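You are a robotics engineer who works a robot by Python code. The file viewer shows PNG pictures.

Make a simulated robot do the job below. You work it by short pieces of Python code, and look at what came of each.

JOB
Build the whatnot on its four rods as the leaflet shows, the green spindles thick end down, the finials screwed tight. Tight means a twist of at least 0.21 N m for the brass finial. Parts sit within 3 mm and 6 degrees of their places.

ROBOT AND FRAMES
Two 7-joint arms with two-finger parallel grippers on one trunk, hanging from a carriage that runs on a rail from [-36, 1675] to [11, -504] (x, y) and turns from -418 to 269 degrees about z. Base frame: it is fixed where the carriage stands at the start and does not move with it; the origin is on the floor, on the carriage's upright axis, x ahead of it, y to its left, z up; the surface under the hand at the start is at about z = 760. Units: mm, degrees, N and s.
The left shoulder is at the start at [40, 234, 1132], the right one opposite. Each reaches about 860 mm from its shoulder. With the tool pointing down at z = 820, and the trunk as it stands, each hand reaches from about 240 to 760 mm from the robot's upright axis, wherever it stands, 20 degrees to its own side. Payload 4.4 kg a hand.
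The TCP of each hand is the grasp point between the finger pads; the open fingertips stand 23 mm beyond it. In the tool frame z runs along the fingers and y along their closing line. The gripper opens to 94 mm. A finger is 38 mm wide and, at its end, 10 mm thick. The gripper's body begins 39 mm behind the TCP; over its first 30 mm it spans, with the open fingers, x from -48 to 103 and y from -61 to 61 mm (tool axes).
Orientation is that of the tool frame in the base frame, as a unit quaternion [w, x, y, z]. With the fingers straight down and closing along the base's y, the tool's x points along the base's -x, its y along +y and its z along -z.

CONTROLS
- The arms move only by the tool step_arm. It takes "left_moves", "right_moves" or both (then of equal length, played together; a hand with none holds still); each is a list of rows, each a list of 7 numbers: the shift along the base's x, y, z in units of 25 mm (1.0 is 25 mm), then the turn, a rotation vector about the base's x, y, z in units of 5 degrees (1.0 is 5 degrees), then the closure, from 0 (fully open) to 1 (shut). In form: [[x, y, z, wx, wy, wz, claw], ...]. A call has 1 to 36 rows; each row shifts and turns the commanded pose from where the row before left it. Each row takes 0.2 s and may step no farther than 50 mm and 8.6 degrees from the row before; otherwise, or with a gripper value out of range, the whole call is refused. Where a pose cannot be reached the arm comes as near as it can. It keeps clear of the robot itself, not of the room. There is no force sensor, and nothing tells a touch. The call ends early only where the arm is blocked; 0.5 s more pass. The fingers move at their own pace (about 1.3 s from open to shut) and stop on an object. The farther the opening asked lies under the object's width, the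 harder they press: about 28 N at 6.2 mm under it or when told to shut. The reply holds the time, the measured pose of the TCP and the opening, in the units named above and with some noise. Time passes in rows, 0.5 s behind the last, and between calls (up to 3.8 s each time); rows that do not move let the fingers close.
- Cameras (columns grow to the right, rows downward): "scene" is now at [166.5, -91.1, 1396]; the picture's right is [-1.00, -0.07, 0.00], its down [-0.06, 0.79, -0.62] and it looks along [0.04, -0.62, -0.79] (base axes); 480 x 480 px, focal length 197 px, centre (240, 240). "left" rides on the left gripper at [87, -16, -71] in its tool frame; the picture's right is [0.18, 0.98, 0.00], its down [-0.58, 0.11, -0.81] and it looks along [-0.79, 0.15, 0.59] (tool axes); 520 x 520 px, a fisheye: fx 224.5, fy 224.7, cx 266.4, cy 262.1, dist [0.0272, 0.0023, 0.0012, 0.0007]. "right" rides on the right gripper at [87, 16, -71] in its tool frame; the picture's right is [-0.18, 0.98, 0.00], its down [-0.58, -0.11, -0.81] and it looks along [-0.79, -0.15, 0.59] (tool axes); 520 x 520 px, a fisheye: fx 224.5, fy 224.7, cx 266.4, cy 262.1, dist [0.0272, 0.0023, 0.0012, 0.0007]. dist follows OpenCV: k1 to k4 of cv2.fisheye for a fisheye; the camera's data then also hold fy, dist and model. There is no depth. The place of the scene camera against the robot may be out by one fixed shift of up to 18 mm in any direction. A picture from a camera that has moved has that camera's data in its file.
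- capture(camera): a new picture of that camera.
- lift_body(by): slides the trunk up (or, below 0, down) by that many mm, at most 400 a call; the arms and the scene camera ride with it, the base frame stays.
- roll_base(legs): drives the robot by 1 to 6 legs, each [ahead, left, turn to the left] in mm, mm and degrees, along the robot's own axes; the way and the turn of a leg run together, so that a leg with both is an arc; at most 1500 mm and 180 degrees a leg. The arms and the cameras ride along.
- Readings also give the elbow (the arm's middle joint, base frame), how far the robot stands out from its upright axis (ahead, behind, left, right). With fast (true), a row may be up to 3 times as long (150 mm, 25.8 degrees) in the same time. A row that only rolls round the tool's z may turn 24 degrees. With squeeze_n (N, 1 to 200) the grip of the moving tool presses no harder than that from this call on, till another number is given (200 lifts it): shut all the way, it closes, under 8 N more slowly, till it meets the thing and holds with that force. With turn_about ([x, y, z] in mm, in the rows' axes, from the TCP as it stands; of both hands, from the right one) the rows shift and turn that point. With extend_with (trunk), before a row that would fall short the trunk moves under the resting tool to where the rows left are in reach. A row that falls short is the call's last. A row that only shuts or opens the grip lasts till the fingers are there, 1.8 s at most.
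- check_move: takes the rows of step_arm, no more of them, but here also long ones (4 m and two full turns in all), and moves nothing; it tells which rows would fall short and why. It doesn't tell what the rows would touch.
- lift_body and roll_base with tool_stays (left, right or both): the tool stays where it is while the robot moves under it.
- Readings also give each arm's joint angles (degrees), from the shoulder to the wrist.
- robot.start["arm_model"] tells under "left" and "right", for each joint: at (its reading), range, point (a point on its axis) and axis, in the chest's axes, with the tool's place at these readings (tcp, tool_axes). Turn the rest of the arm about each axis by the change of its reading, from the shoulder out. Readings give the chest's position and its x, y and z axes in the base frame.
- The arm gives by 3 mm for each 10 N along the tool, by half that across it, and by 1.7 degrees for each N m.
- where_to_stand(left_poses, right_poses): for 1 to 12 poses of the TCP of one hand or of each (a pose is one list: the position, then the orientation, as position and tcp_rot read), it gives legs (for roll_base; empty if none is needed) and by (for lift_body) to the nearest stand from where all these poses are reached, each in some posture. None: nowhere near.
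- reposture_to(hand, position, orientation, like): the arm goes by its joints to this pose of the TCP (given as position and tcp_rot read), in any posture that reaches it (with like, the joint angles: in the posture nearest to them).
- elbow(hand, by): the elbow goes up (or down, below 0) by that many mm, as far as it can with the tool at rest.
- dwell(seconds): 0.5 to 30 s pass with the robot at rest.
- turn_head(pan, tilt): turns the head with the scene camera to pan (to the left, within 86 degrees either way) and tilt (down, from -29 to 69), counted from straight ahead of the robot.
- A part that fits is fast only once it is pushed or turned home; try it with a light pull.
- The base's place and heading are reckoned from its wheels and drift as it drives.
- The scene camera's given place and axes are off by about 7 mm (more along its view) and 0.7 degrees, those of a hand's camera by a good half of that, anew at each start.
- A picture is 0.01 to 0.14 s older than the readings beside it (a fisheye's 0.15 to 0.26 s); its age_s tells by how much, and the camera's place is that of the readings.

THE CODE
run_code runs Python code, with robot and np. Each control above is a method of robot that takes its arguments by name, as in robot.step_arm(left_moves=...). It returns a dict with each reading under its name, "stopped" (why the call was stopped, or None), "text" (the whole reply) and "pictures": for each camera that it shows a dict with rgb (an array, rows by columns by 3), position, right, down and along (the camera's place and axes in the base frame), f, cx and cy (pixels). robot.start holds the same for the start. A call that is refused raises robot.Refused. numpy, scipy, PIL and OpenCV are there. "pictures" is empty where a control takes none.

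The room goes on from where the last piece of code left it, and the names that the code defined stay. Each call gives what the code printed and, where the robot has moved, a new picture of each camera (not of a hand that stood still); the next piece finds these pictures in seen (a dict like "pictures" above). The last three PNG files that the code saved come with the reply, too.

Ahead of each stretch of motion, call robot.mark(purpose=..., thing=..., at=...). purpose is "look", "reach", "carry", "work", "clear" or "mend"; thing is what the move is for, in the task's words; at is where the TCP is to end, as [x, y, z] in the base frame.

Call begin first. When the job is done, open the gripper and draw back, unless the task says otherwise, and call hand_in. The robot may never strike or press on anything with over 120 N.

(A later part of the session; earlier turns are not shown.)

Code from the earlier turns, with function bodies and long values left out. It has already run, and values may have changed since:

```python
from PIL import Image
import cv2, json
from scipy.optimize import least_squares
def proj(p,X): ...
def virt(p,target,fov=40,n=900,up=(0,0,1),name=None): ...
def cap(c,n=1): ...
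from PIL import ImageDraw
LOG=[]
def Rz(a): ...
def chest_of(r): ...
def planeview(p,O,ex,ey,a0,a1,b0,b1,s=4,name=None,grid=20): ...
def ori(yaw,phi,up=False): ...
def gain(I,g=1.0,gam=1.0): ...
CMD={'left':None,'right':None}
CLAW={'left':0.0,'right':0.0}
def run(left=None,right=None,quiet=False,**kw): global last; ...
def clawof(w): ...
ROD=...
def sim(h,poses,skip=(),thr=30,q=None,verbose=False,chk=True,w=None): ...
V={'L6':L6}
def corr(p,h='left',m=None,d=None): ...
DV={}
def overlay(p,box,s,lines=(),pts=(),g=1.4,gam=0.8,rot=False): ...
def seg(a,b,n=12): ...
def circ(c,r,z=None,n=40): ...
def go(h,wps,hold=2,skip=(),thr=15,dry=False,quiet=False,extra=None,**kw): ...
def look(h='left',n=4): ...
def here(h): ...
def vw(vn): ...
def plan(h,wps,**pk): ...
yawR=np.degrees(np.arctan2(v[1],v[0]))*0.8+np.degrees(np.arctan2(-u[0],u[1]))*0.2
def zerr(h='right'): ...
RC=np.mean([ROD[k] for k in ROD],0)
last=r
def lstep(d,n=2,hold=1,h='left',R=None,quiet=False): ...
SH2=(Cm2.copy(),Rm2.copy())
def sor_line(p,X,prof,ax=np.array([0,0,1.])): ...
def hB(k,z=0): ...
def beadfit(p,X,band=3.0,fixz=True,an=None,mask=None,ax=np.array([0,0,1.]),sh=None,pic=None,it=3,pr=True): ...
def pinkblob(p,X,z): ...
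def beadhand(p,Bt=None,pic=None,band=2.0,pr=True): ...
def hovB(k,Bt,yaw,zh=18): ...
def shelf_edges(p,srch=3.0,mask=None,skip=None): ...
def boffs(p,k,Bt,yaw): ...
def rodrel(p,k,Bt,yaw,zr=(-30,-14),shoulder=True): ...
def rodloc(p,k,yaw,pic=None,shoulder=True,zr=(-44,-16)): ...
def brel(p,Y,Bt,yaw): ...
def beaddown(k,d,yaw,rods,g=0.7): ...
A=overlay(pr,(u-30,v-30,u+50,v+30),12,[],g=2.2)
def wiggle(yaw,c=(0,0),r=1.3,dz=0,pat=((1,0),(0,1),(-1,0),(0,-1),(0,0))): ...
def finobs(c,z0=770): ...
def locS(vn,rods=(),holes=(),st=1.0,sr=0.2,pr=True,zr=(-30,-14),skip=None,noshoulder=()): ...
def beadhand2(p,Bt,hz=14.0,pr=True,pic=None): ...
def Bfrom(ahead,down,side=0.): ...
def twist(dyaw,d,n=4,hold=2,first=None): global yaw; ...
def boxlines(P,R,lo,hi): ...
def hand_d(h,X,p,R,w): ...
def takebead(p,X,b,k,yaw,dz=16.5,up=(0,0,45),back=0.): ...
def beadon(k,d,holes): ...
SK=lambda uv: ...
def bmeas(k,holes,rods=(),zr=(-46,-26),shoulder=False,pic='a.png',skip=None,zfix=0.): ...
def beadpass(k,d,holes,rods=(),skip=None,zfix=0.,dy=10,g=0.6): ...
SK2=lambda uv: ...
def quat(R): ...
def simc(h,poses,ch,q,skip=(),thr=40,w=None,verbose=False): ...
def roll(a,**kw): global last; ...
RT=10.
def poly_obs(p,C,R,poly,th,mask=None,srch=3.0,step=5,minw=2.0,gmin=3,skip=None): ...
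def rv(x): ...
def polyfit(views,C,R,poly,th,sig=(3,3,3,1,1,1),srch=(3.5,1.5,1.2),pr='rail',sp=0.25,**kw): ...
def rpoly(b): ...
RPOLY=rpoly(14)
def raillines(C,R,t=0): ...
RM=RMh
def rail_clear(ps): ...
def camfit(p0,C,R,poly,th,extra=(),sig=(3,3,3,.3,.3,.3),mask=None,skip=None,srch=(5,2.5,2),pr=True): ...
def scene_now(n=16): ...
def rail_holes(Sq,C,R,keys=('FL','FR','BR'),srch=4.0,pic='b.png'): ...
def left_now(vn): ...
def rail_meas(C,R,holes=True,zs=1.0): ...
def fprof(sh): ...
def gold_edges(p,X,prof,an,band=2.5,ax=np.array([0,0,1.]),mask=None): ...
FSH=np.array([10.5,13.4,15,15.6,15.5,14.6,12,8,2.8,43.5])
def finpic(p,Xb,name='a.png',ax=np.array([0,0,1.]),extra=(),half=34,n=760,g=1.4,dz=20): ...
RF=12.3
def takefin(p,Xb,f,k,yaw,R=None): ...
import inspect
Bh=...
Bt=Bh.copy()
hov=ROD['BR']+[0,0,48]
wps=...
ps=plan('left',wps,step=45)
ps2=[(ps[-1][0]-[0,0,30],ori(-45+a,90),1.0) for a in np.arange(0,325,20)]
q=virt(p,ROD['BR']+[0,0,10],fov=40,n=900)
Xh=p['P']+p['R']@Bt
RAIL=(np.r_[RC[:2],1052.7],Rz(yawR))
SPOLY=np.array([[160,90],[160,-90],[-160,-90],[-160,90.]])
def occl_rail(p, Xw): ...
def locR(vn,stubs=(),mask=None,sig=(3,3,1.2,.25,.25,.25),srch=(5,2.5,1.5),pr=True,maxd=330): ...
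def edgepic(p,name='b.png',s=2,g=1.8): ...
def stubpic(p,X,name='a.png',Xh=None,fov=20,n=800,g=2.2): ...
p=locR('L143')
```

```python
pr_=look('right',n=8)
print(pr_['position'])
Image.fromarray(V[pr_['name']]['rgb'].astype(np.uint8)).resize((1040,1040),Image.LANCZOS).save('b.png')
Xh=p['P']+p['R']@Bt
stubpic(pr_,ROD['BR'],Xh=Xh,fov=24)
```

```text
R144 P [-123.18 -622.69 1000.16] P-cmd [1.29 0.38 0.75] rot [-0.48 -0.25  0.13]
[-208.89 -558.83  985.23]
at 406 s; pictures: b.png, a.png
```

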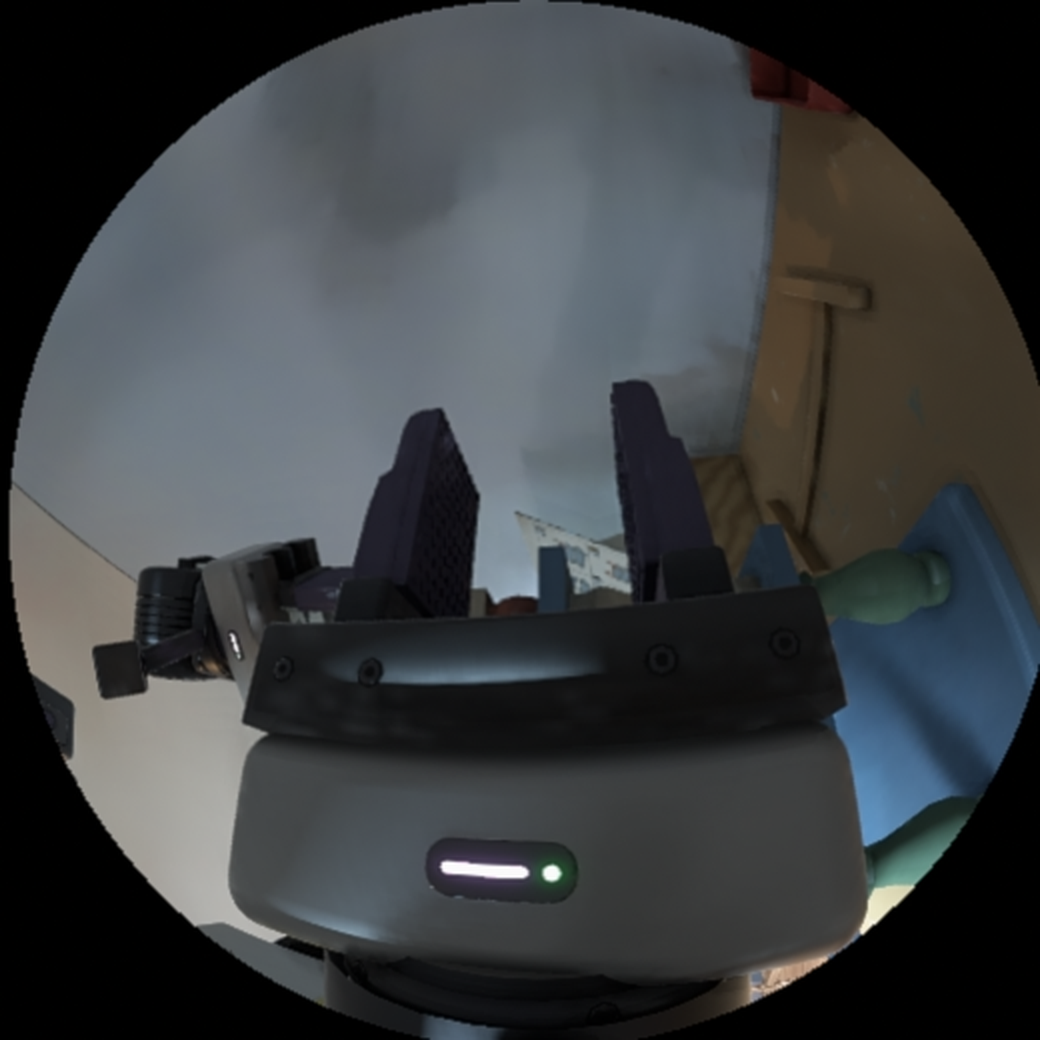

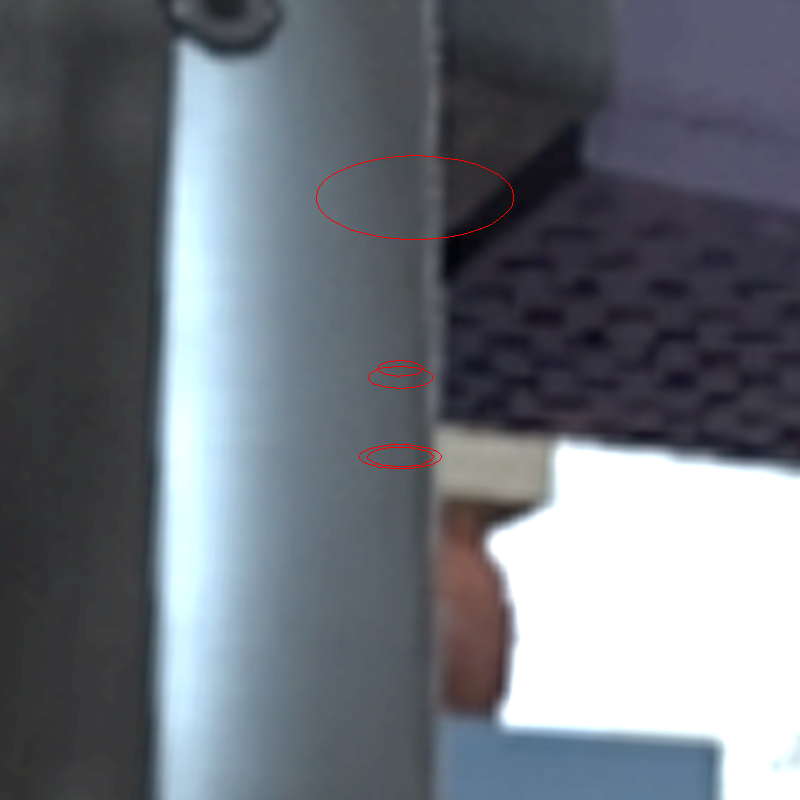

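```python
for sg in [(3,3,1.2,.1,.1,.3),(3,3,3,.25,.25,.4)]:
    p=locR('L143',sig=sg,maxd=500,srch=(6,3,1.5))
edgepic(p,s=2)
ims=[]
for k in ['FR','FL','BR']:
    q=virt(p,np.r_[ROD[k][:2],1050],fov=2*np.degrees(np.arctan(32/np.linalg.norm(ROD[k]-p['position']))),n=500); C,R=RAIL
    L=[seg(C+R@np.r_[RPOLY[i],z],C+R@np.r_[RPOLY[(i+1)%8],z]) for z in(0,-10) for i in range(8)]
    ims.append(overlay(q,(0,0,500,500),1,L+[circ(ROD[k],2.8),circ(ROD[k],4,1052.7)],g=1.8))
W=Image.new('RGB',(1500,500)); [W.paste(im,(500*i,0)) for i,im in enumerate(ims)]; W.save('a.png')
```

```text
L143 d [-0.72 -0.97  0.23  0.02 -0.33 -0.04] n 108 107 med px 0.26 P [ -10.48 -641.47 1112.18]
L143 d [-0.7  -1.07  0.13  0.06 -0.34 -0.03] n 108 107 med px 0.27 P [ -10.46 -641.57 1112.08]
at 406 s; pictures: b.png, a.png
```

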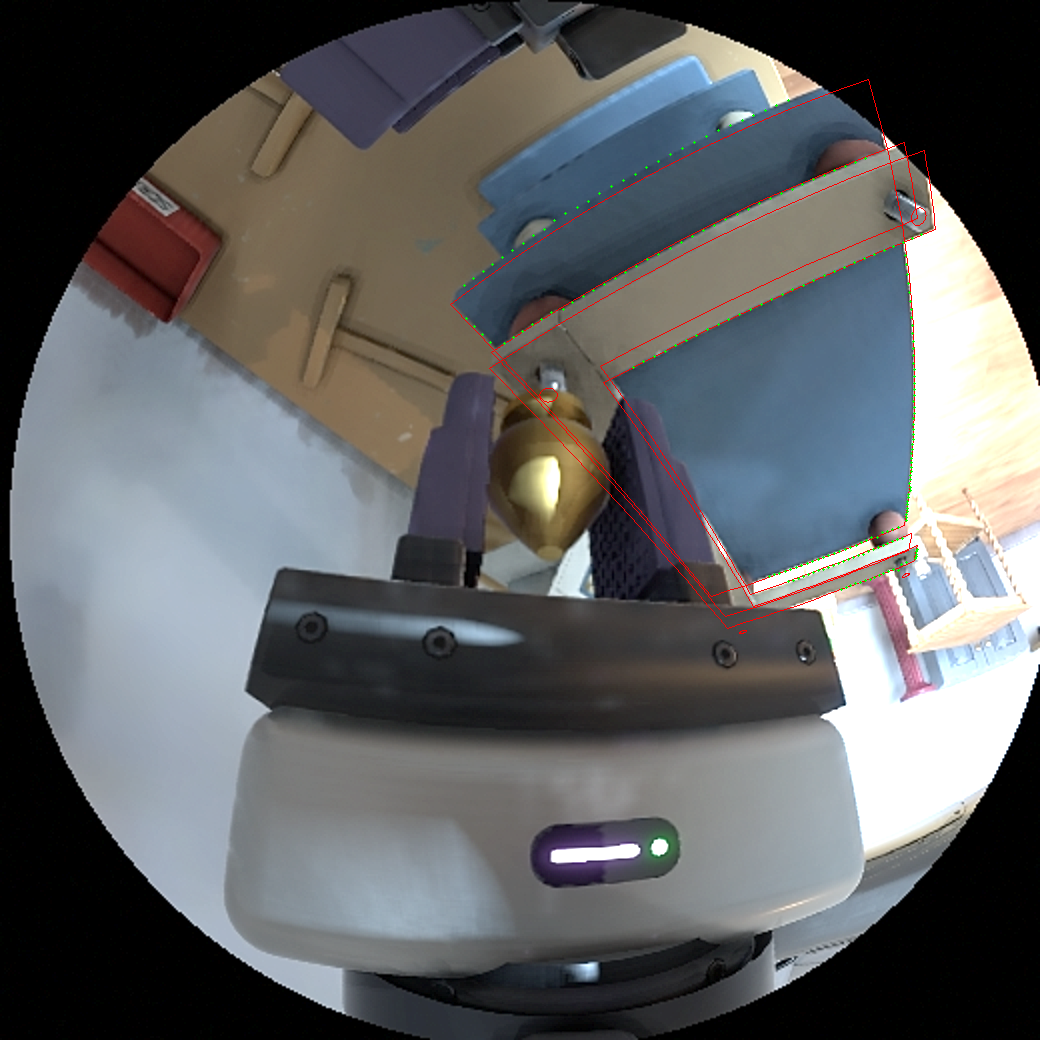

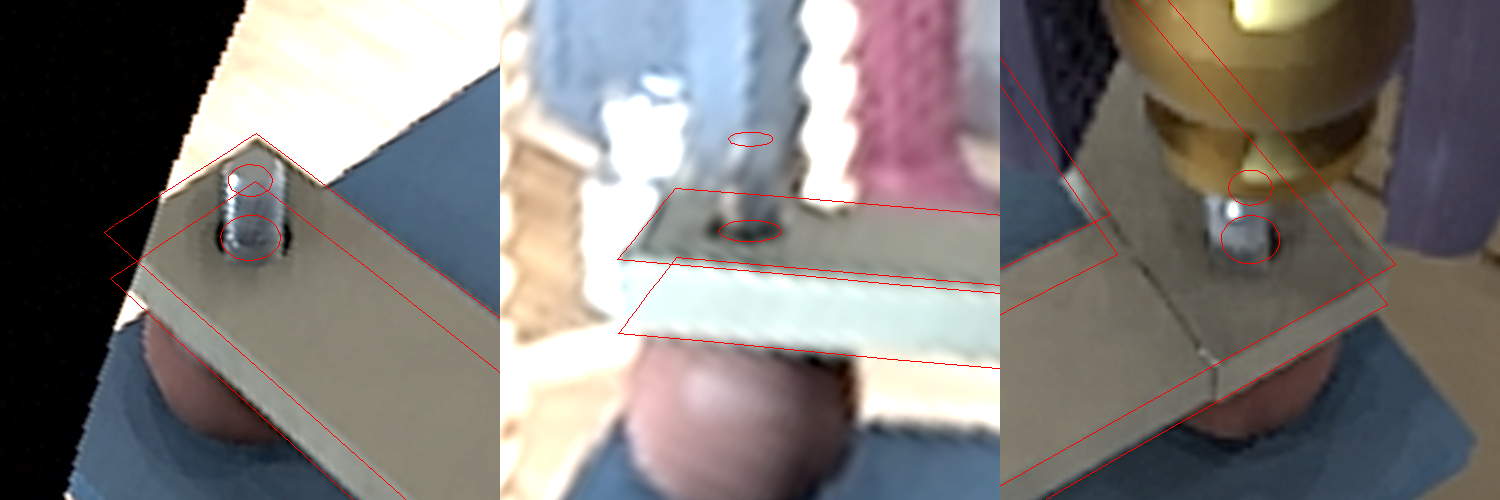

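```python
def flat(p,X,half=10,s=30,g=2.5,lines=(),up=None):
    X=np.array(X,float); a=X-p['position']; a[2]=0; a/=np.linalg.norm(a); r=np.cross(a,[0,0,1])
    I=gain(planeview(p,X,r,a,-half,half,-half,half,s,grid=0),g,.8); D=ImageDraw.Draw(I)
    for ln in lines:
        d=ln-p['position']; Y=p['position']+d*((X[2]-p['position'][2])/d[:,2])[:,None]
        D.line([(((y-X)@r+half)*s,(half-(y-X)@a)*s) for y in Y],fill=(255,0,0))
    return I,r,a
S0=np.r_[ROD['BR'][:2],1052.7]
a_=S0-p['position']; a_[2]=0; a_/=np.linalg.norm(a_); r_=np.cross(a_,[0,0,1])
S1=S0-1.5*r_
I1,_,_=flat(p,S1,half=12,s=30,lines=[circ(S1,4),circ(S1,5),seg(S1+4*r_,S1+4*r_+[0,0,10]),seg(S1-4*r_,S1-4*r_+[0,0,10])])
Xh=p['P']+p['R']@Bt
I2,_,_=flat(p,Xh,half=18,s=20,lines=[circ(Xh,RF),circ(Xh+[0,0,4],RF)])
W=Image.new('RGB',(1440,720)); W.paste(I1,(0,0)); W.paste(I2,(720,0)); W.save('a.png')
print(S1,Xh,r_,a_)
```

```text
[  -4.86 -641.54 1052.7 ] [ -10.76 -641.55 1083.63] [-0.52 -0.85  0.  ] [ 0.85 -0.52  0.  ]
at 406 s; pictures: a.png
```

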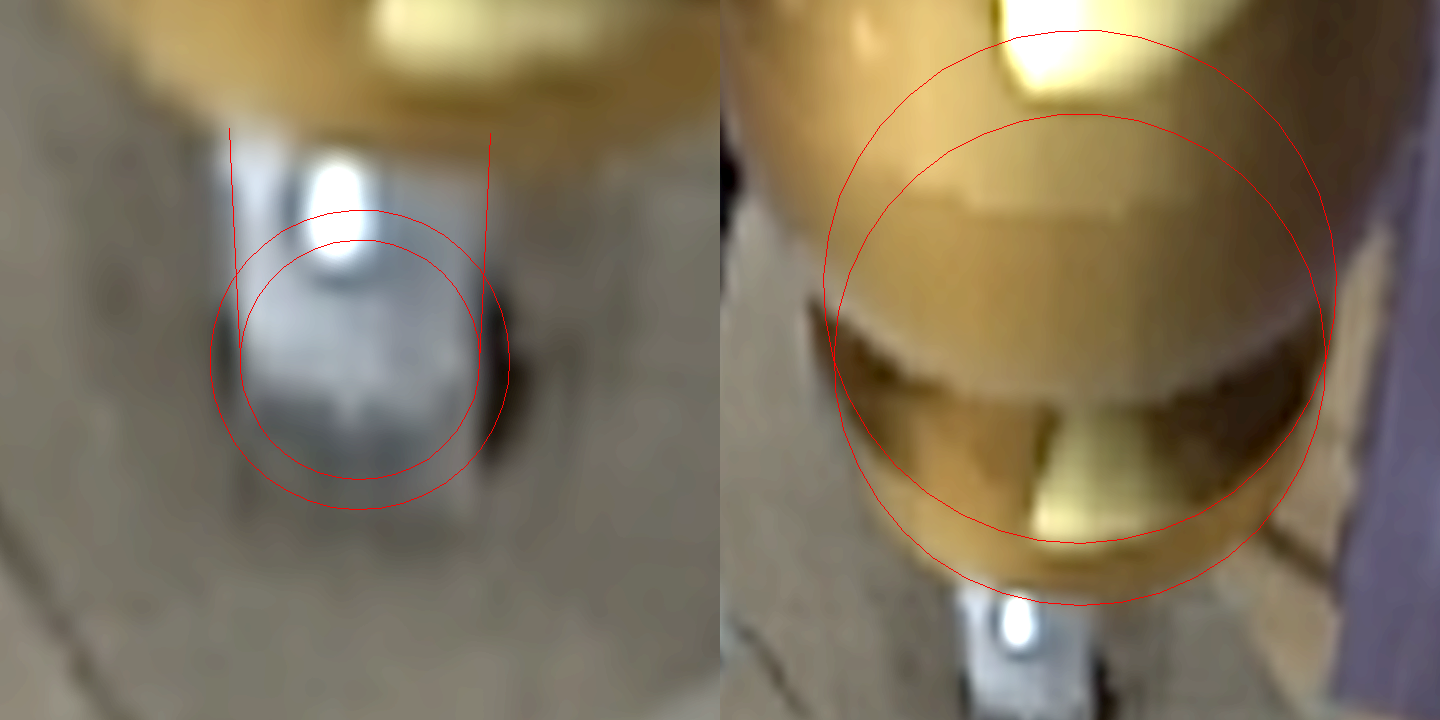

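```python
S=np.array([-5.2,-641.3,1064.2])
Bt=p['R'].T@(np.array([-10.35,-641.45,1083.63])-p['P']); print('Bt',Bt)
d=S+[0,0,4]-(p['P']+p['R']@Bt); print(d)
h=here('left')
go('left',[(h+[d[0],d[1],d[2]*0.5],None,None,8),(h+d,None,None,8)],hold=2,ease=False)
p=look(n=8); p=locR(p['name'],sig=(3,3,1.2,.1,.1,.3),maxd=500,srch=(4,2,1.5))
Xh=p['P']+p['R']@Bt; print(Xh-S)
stubpic(p,S,Xh=Xh,fov=24)
```

```text
Bt [ 0.25  0.17 28.45]
[  5.15   0.15 -15.43]
left t 406.8 stop None pos [  -6.4 -641.7 1094.6] err [-4.81  1.27 -2.77] rot err [-0.36  0.03 -0.54] w 31.4 q [97.5, 16.2, -93.1, 124.3, 95.1, -85.3, 152.4] elb [310.9, -714.2, 1280.1]
L145 P [  -3.32 -642.24 1095.16] P-cmd [-1.73  0.73 -2.21] rot [-0.42 -0.15 -0.49]
L145 d [-1.54 -0.04  1.17  0.02 -0.11 -0.08] n 94 101 med px 0.25 P [  -4.86 -642.28 1096.33]
[ 0.41 -0.89  3.68]
at 407 s; pictures: scene, left, a.png
```

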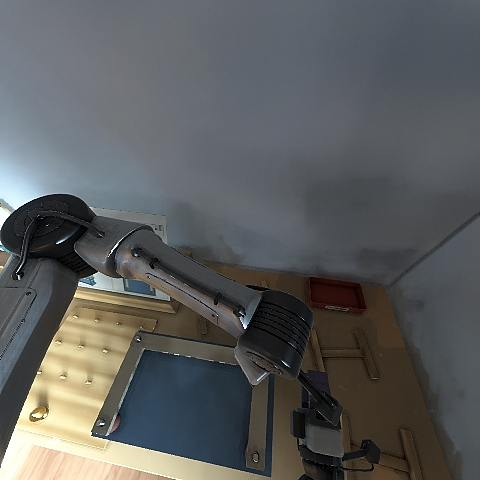

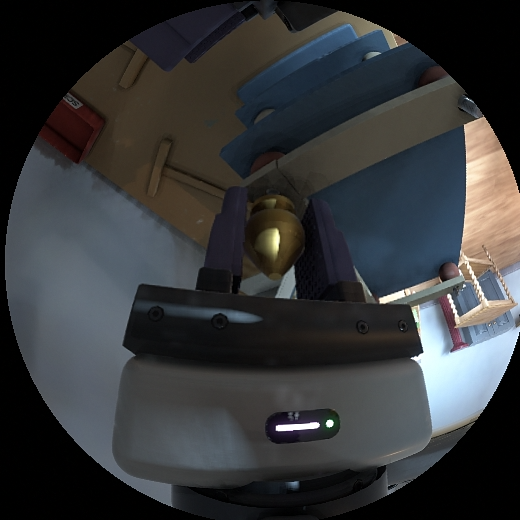

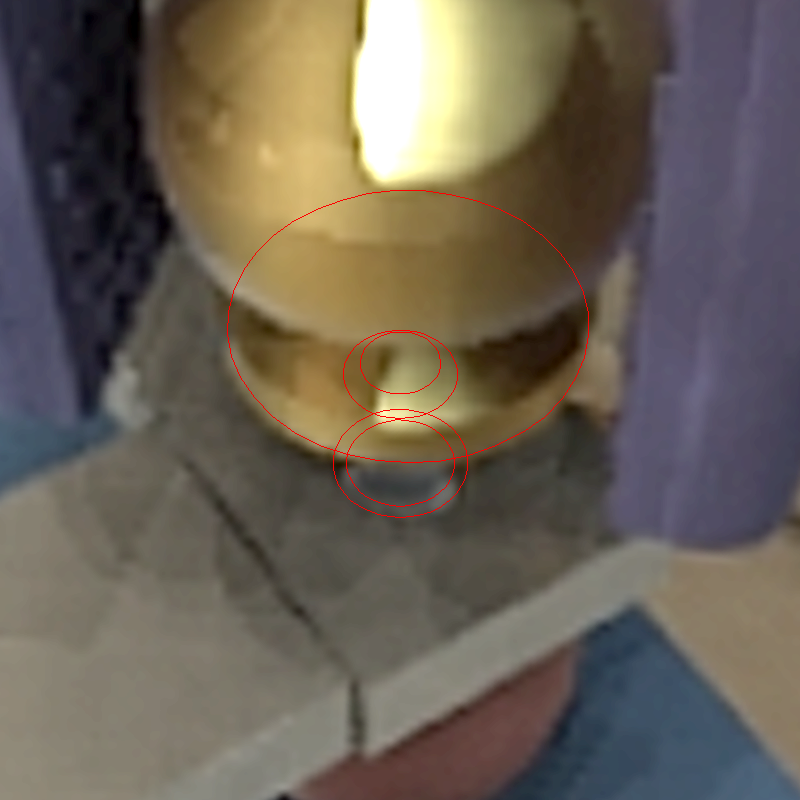

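```python
p0,R0=CMD['left']
r=run(left=[(p0+[-0.3,0.8,-2],R0,1.),(p0+[-0.3,0.8,-5],R0,1.),(p0+[-0.3,0.8,-8],R0,1.)]+[(p0+[-0.3,0.8,-8],R0,1.)]*2)
def chk(S,n=8,pic='a.png'):
    p=look(n=n); p=locR(p['name'],sig=(3,3,1.2,.15,.15,.3),maxd=500,srch=(4,2,1.5))
    Xh=p['P']+p['R']@Bt; print('finial base - stub top',Xh-S,'gap to rail',round(Xh[2]-1052.7,2),'zerr',round(zerr('left'),2))
    if pic: stubpic(p,S,name=pic,Xh=Xh,fov=30)
    return p
p=chk(S)
```

```text
left t 407.9 stop None pos [  -4.8 -639.5 1087.4] err [-2.91  2.67 -1.97] rot err [-0.41 -0.08 -0.8 ] w 31.4 q [96.8, 16.0, -93.8, 124.5, 94.0, -84.9, 152.8] elb [311.4, -712.9, 1276.7]
L146 P [  -4.53 -640.19 1087.48] P-cmd [-2.64  1.98 -1.89] rot [-0.47 -0.05 -0.48]
L146 d [-0.4  -0.54  1.1   0.01 -0.22 -0.16] n 88 93 med px 0.22 P [  -4.93 -640.73 1088.59]
finial base - stub top [ 0.35  0.64 -4.07] gap to rail 7.43 zerr -1.97
at 408 s; pictures: scene, left, a.png
```

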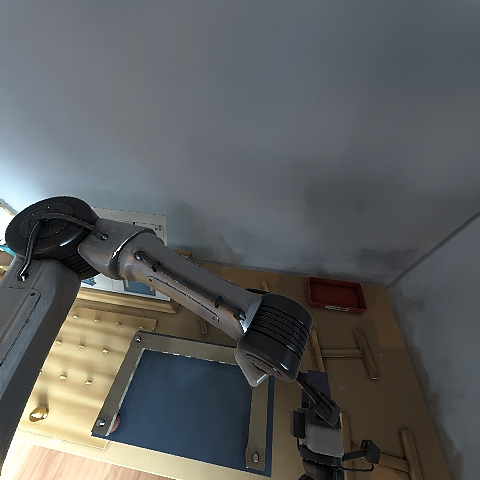

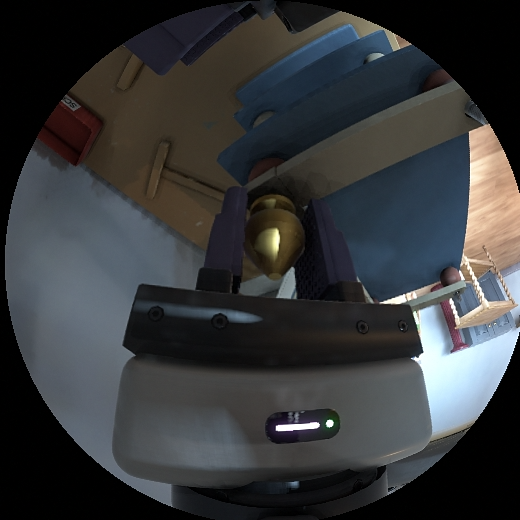

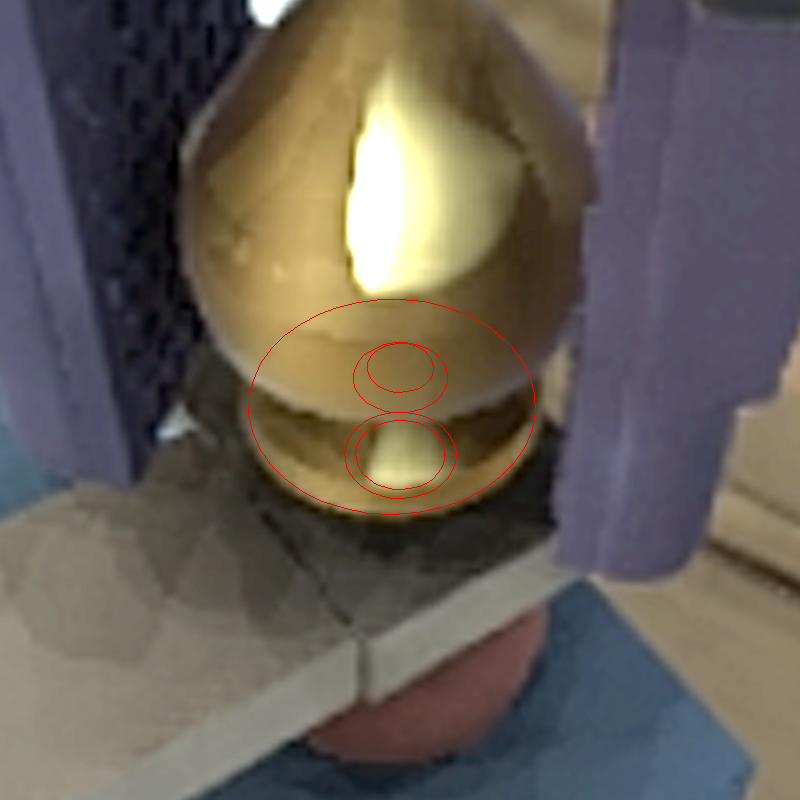

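```python
r=lstep([0,0,-4],n=2,hold=2)
p=chk(S)
```

```text
left t 408.8 stop None pos [  -5.8 -640.5 1082.7] err [-3.91  1.67 -2.67] rot err [-0.3  -0.12 -0.65] w 31.4 q [96.5, 16.0, -94.1, 124.4, 93.6, -84.8, 152.7] elb [310.6, -709.8, 1272.0]
L147 P [  -5.29 -641.87 1084.63] P-cmd [-3.4   0.3  -0.74] rot [-0.33 -0.11 -0.51]
L147 d [ 0.39  0.63  0.42 -0.   -0.24 -0.11] n 87 93 med px 0.26 P [  -4.9  -641.24 1085.05]
finial base - stub top [ 0.41  0.19 -7.6 ] gap to rail 3.9 zerr -2.67
at 409 s; pictures: scene, left, a.png
```

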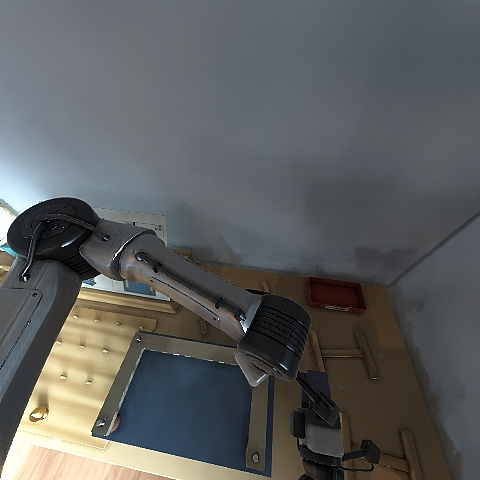

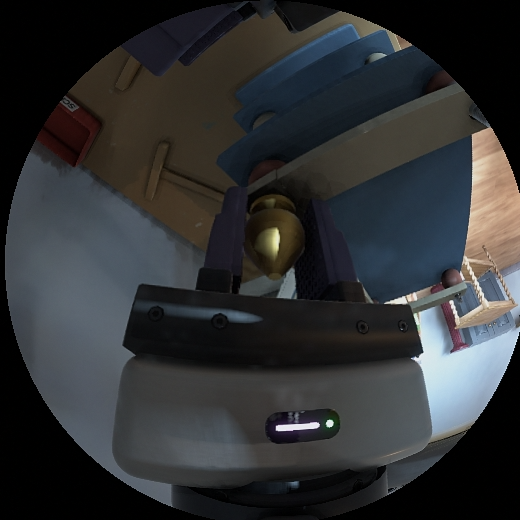

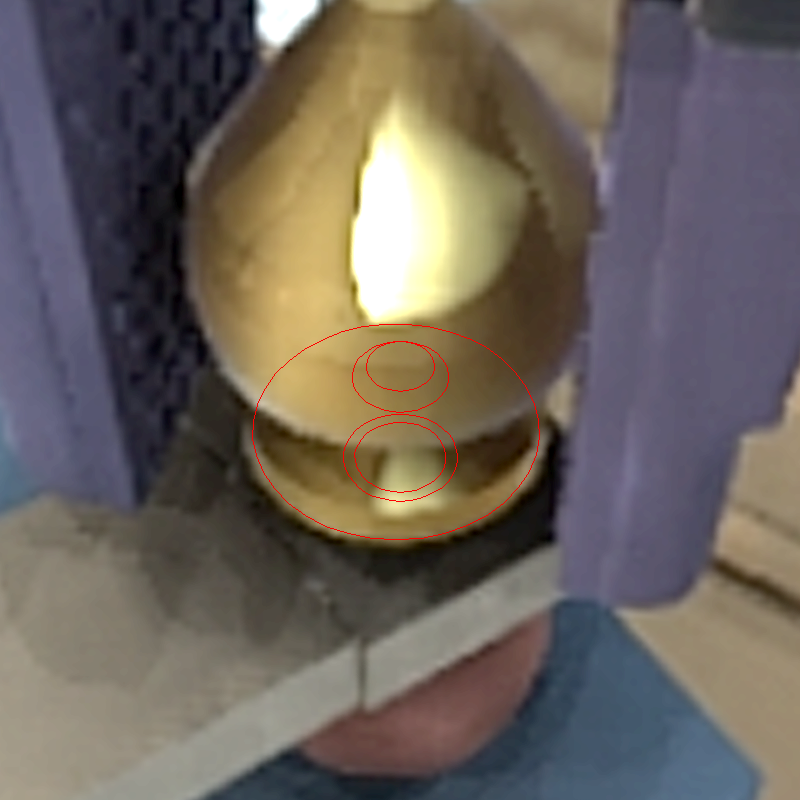

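```python
r=lstep([0,0,-4],n=2,hold=2)
p=chk(S)
```

```text
left t 409.7 stop None pos [  -5.8 -640.6 1082.7] err [-3.91  1.57  1.33] rot err [-0.41 -0.08 -0.65] w 31.4 q [96.4, 16.0, -94.1, 124.4, 93.6, -84.8, 152.8] elb [310.6, -709.8, 1272.0]
L148 P [  -5.31 -641.87 1084.61] P-cmd [-3.42  0.3   3.24] rot [-0.33 -0.09 -0.52]
L148 d [ 0.43  0.67  0.42 -0.01 -0.23 -0.1 ] n 87 93 med px 0.28 P [  -4.88 -641.2  1085.03]
finial base - stub top [ 0.42  0.22 -7.62] gap to rail 3.88 zerr 1.33
at 410 s; pictures: scene, a.png
```

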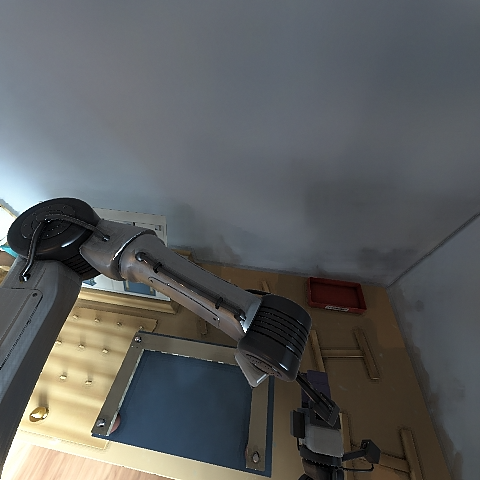

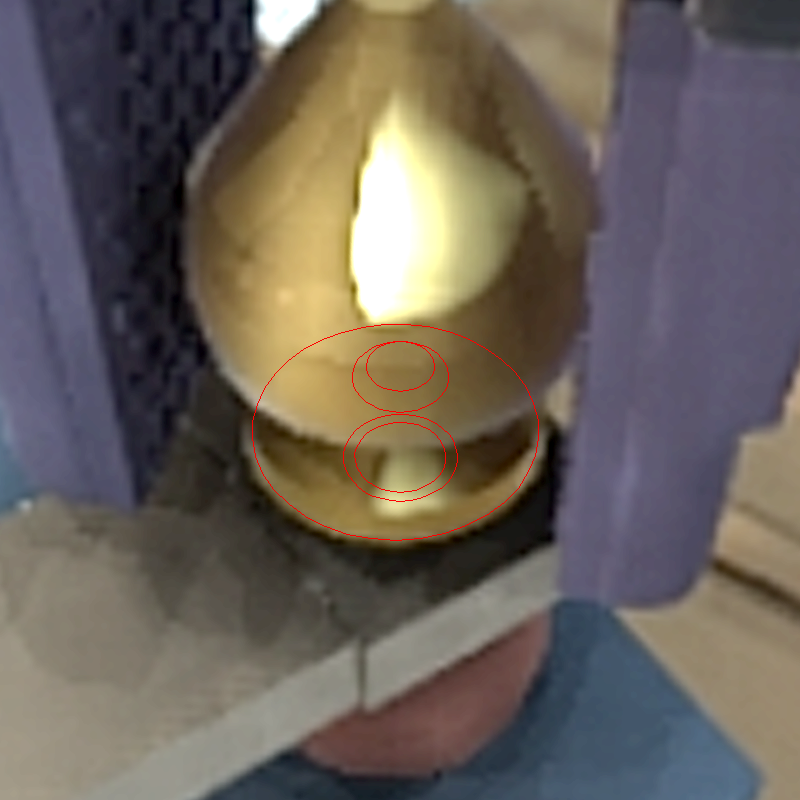

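```python
yaw=-45.
def spin(dy,dz=0.,claw=None,hold=2,rate=23.,first=(),**kw):
    """pure roll of the left tool about its own z; dy>0 tightens"""
    global yaw
    p0,R0=CMD['left']; c=CLAW['left'] if claw is None else claw; n=int(np.ceil(abs(dy)/rate)); ps=list(first)
    if first: p0=ps[-1][0]
    ps+=[(p0,R0@Rz(dy*(i+1)/n),c) for i in range(n)]
    ps+=[(p0+[0,0,dz],ps[-1][1],c)]*hold; yaw+=dy
    return run(left=ps,**kw)
print(np.abs(CMD['left'][1]@Rz(30)-ori(-15,90)).max())
robot.mark(purpose='work',thing='brass finial',at=[-5,-641,1082])
r=spin(160)
p=chk(S)
```

```text
5.551115123125783e-17
left t 411.6 stop None pos [  -7.3 -639.7 1082.7] err [-5.41  2.47  1.33] rot err [ 0.46  0.48 -0.65] w 31.4 q [93.5, 16.2, -91.7, 124.3, 92.5, -87.0, -7.3] elb [312.0, -715.1, 1258.9]
L149 P [  -7.12 -639.95 1083.72] P-cmd [-5.23  2.22  2.35] rot [ 0.46  0.49 -0.48]
L149 d [ 3.16 -2.23  2.47  0.08  0.01  2.21] n 94 40 med px 0.14 P [  -3.96 -642.18 1086.19]
finial base - stub top [ 1.14 -0.87 -6.46] gap to rail 5.04 zerr 1.33
at 412 s; pictures: scene, left, a.png
```

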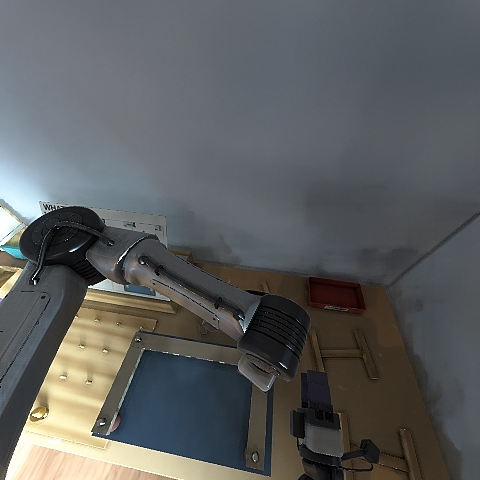

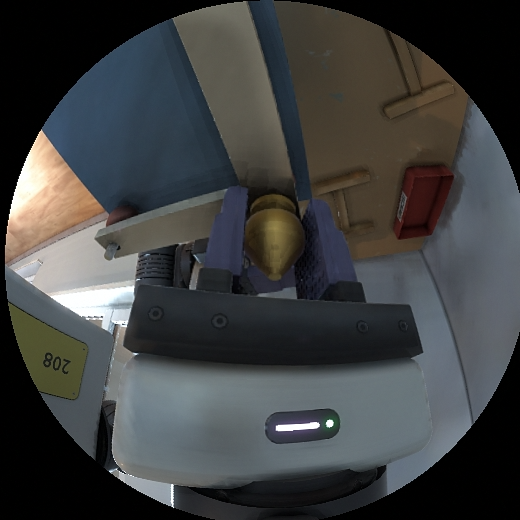

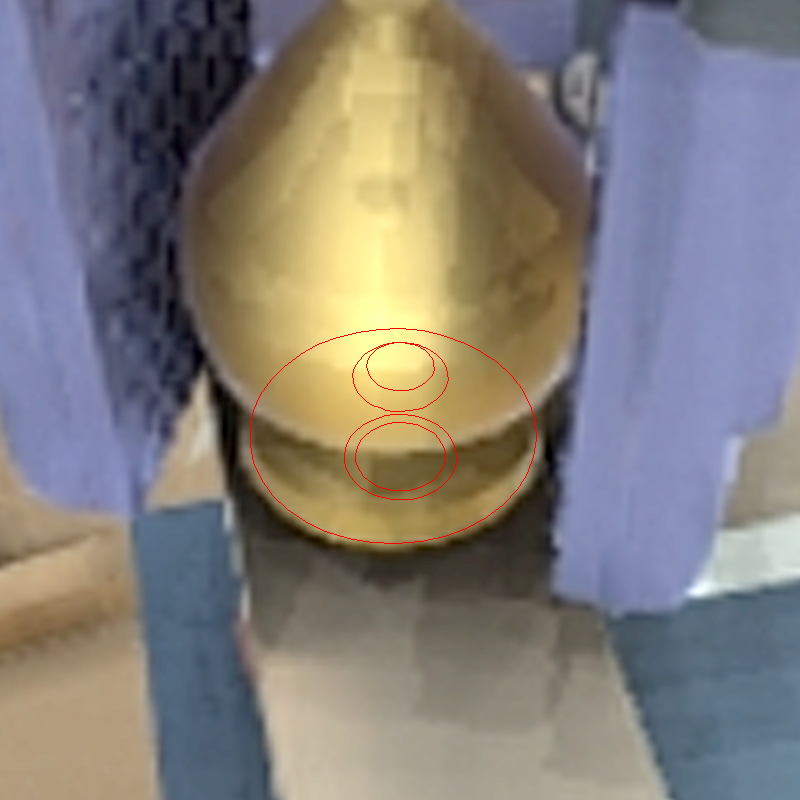

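```python
p=locR('L149',sig=(3,3,1.2,.25,.25,2),maxd=500,srch=(8,4,2,1.5)); edgepic(p)
S_a=LOG[-2]['pictures'].get('scene'); S_b=LOG[-1]['pictures'].get('scene')
print(LOG[-1]['pictures'].keys())
s1=cap('scene',6)
A=Image.fromarray(np.asarray(S_a['rgb']).astype('u1')).crop((80,320,300,480)).resize((880,640),Image.LANCZOS); B=Image.fromarray(np.asarray(s1['rgb']).astype('u1')).crop((80,320,300,480)).resize((880,640),Image.LANCZOS)
W=Image.new('RGB',(1760,640)); W.paste(gain(A,1.5),(0,0)); W.paste(gain(B,1.5),(880,0)); W.save('a.png')
```

```text
L149 d [ 3.19 -2.26  2.46  0.08  0.01  2.23] n 94 41 med px 0.14 P [  -3.93 -642.2  1086.18]
dict_keys([])
Traceback (most recent call last):
  File "code234", line 5, in <module>
    A=Image.fromarray(np.asarray(S_a['rgb']).astype('u1')).crop((80,320,300,480)).resize((880,640),Image.LANCZOS); B=Image.fromarray(np.asarray(s1['rgb']).astype('u1')).crop((80,320,300,480)).resize((880,640),Image.LANCZOS)
                                 ~~~^^^^^^^
TypeError: 'NoneType' object is not subscriptable
at 412 s; pictures: b.png
```

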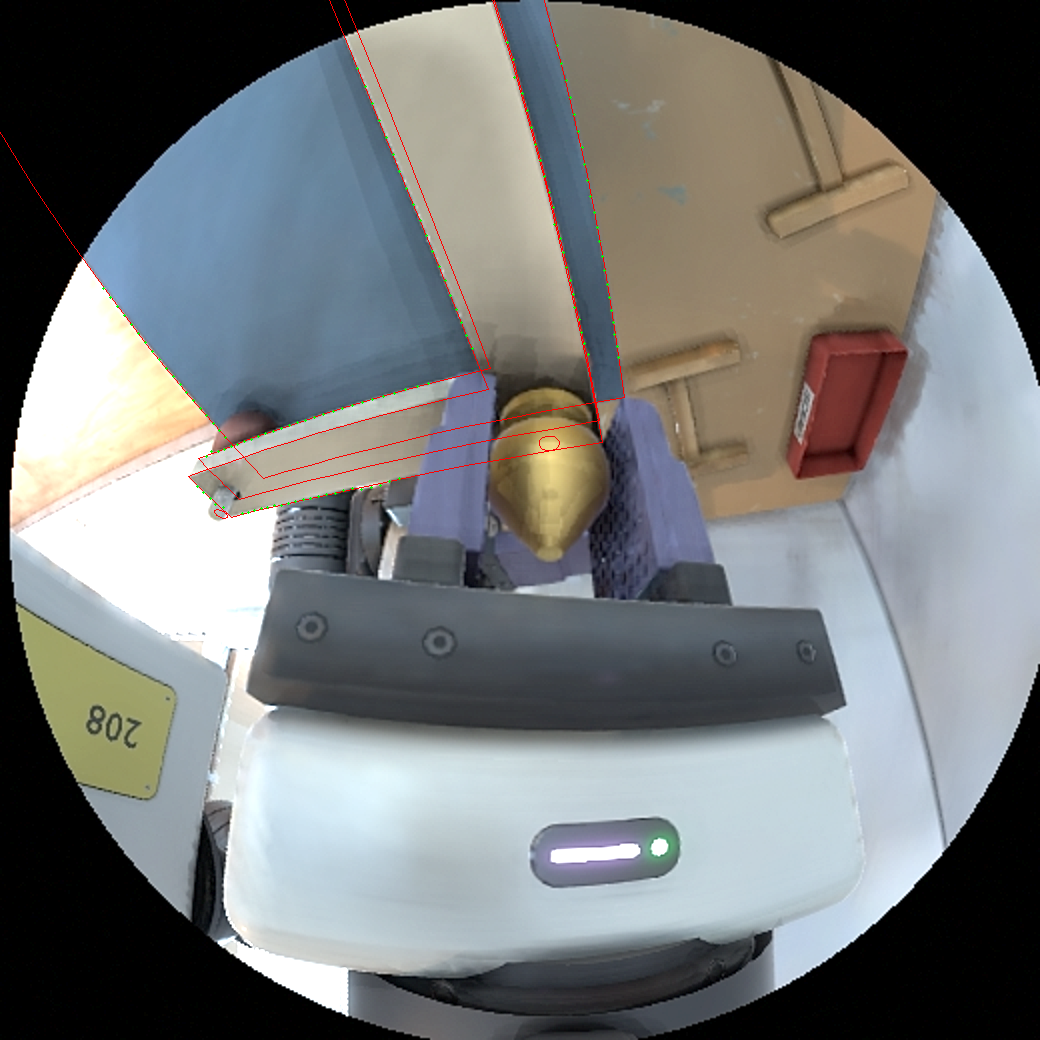

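```python
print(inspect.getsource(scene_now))
sn=scene_now()
C,R=RAIL
L=[seg(C+R@np.r_[RPOLY[i],0],C+R@np.r_[RPOLY[(i+1)%8],0]) for i in range(8)]+[seg(SH2[0]+SH2[1]@np.r_[SPOLY[i],0],SH2[0]+SH2[1]@np.r_[SPOLY[(i+1)%4],0]) for i in range(4)]
overlay(sn,(80,320,300,480),6,L,g=1.6).save('a.png')
polyfit([(sn,None)],RAIL[0],RAIL[1],RPOLY,RT,sig=(3,3,.1,.05,.05,3),skip=lambda uv,X:X[0]<-90 and X[1]<10)
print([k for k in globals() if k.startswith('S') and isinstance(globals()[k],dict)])
```

```text
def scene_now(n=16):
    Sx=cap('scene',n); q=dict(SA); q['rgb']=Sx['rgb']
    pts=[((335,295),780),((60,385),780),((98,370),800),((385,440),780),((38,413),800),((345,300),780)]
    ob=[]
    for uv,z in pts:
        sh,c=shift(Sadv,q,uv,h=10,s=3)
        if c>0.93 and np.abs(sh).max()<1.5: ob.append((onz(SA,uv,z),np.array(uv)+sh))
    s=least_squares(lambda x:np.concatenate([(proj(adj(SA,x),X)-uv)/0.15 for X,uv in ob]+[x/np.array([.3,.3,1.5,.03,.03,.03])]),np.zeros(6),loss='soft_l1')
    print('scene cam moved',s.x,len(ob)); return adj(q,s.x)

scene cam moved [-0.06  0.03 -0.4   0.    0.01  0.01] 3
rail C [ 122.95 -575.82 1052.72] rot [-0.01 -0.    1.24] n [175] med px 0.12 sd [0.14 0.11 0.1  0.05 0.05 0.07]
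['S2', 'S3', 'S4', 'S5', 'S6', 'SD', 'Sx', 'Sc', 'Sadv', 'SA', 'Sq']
at 412 s; pictures: a.png
```

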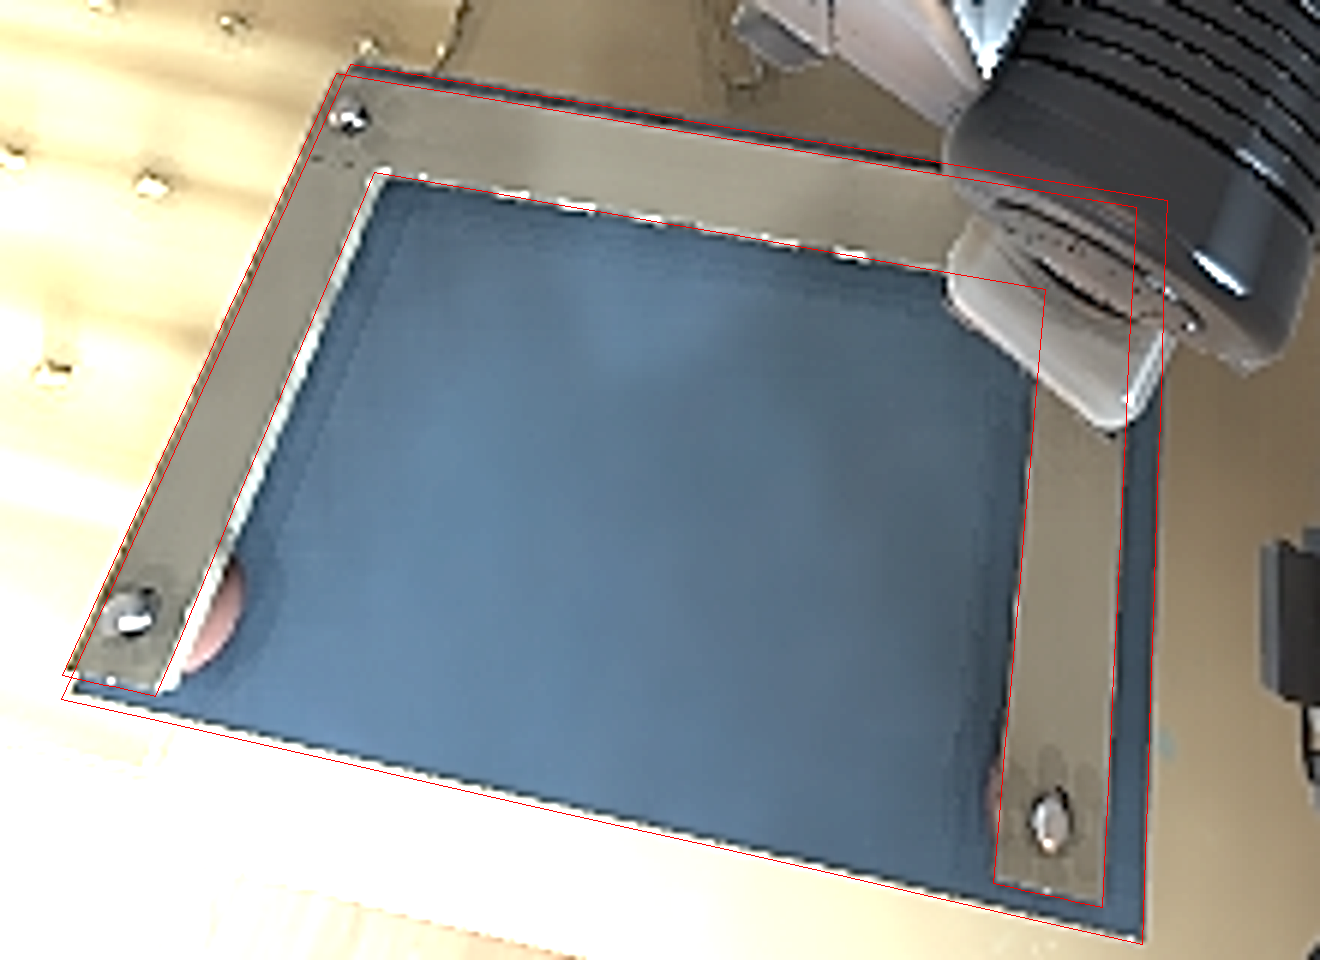

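```python
r=spin(160)
def chk(S,n=8,pic='a.png'):
    p=look(n=n); p=locR(p['name'],sig=(3,3,1.5,.2,.2,2),maxd=500,srch=(7,4,2,1.5))
    Xh=p['P']+p['R']@Bt; print('finial base - stub top',Xh-S,'gap to rail',round(Xh[2]-1052.7,2),'zerr',round(zerr('left'),2))
    if pic: stubpic(p,S,name=pic,Xh=Xh,fov=30)
    return p
p=chk(S)
```

```text
left t 413.5 stop None pos [  -4.2 -639.7 1081.7] err [-2.31  2.47  0.33] rot err [-0.01 -0.34 -0.5 ] w 31.4 q [92.3, 16.1, -90.3, 124.3, 92.2, -89.4, -166.9] elb [310.3, -713.2, 1246.9]
L150 P [  -5.27 -640.21 1082.88] P-cmd [-3.38  1.96  1.51] rot [ 0.01 -0.5  -0.31]
L150 d [-0.85 -2.32  1.51 -0.02 -1.22  1.66] n 58 64 med px 0.32 P [  -6.12 -642.53 1084.39]
finial base - stub top [-0.3  -1.04 -8.26] gap to rail 3.24 zerr 0.33
at 414 s; pictures: scene, left, a.png
```

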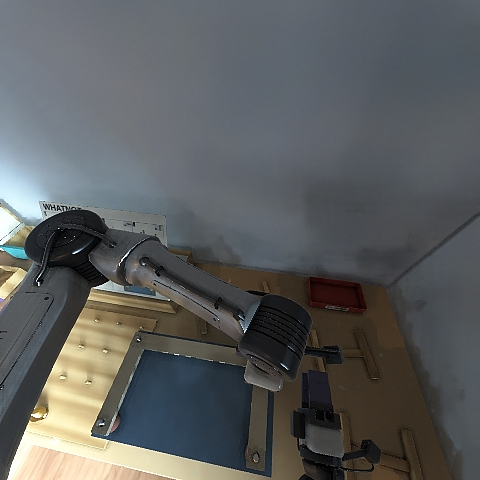

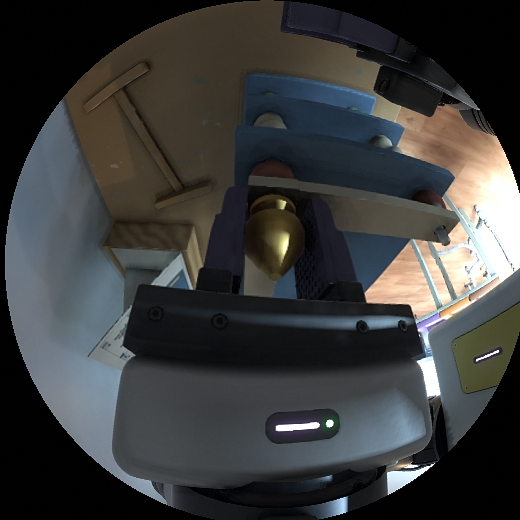

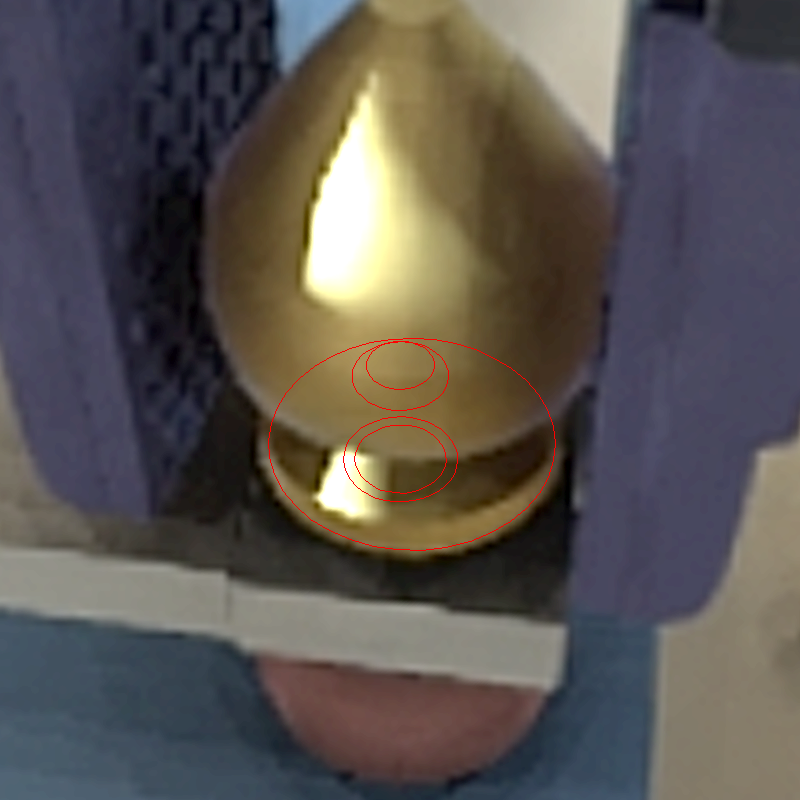

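```python
def cycle(back,fwd,dz=0.,dxy=(0,0),w=45,hold=2,**kw):
    """let go, wind back, grip, tighten"""
    global yaw
    p0,R0=CMD['left']; c=clawof(w); ps=[(p0,R0,c)]
    p1=p0+np.r_[dxy,dz]; ps.append((p1,R0@Rz(-8),c)); n=int(np.ceil((back-8)/23.8))
    ps+=[(p1,R0@Rz(-8-(back-8)*(i+1)/n),c) for i in range(n)]; R1=ps[-1][1]
    if fwd is not None:
        ps.append((p1,R1,1.)); m=int(np.ceil(fwd/23.8))
        ps+=[(p1,R1@Rz(fwd*(i+1)/m),1.) for i in range(m)]
    ps+=[ps[-1]]*hold; yaw+=(fwd or 0)-back
    return run(left=ps,**kw)
r=cycle(330,None,dz=2.5,hold=1)
p=chk(S)
```

```text
left t 417.6 stop None pos [  -6.4 -639.5 1081.4] err [-4.51  2.67 -2.47] rot err [-0.32 -0.26 -0.17] w 45.2 q [97.4, 15.7, -95.6, 124.2, 93.8, -83.5, 163.2] elb [312.3, -713.7, 1278.3]
L151 P [  -5.5  -641.28 1081.59] P-cmd [-3.61  0.89 -2.28] rot [-0.19 -0.47 -0.03]
L151 d [ 1.94 -5.32  1.45 -0.01 -0.42 -2.34] n 63 59 med px 0.85 P [  -3.56 -646.61 1083.03]
finial base - stub top [ 1.98 -5.14 -9.62] gap to rail 1.88 zerr -2.47
at 418 s; pictures: scene, left, a.png
```

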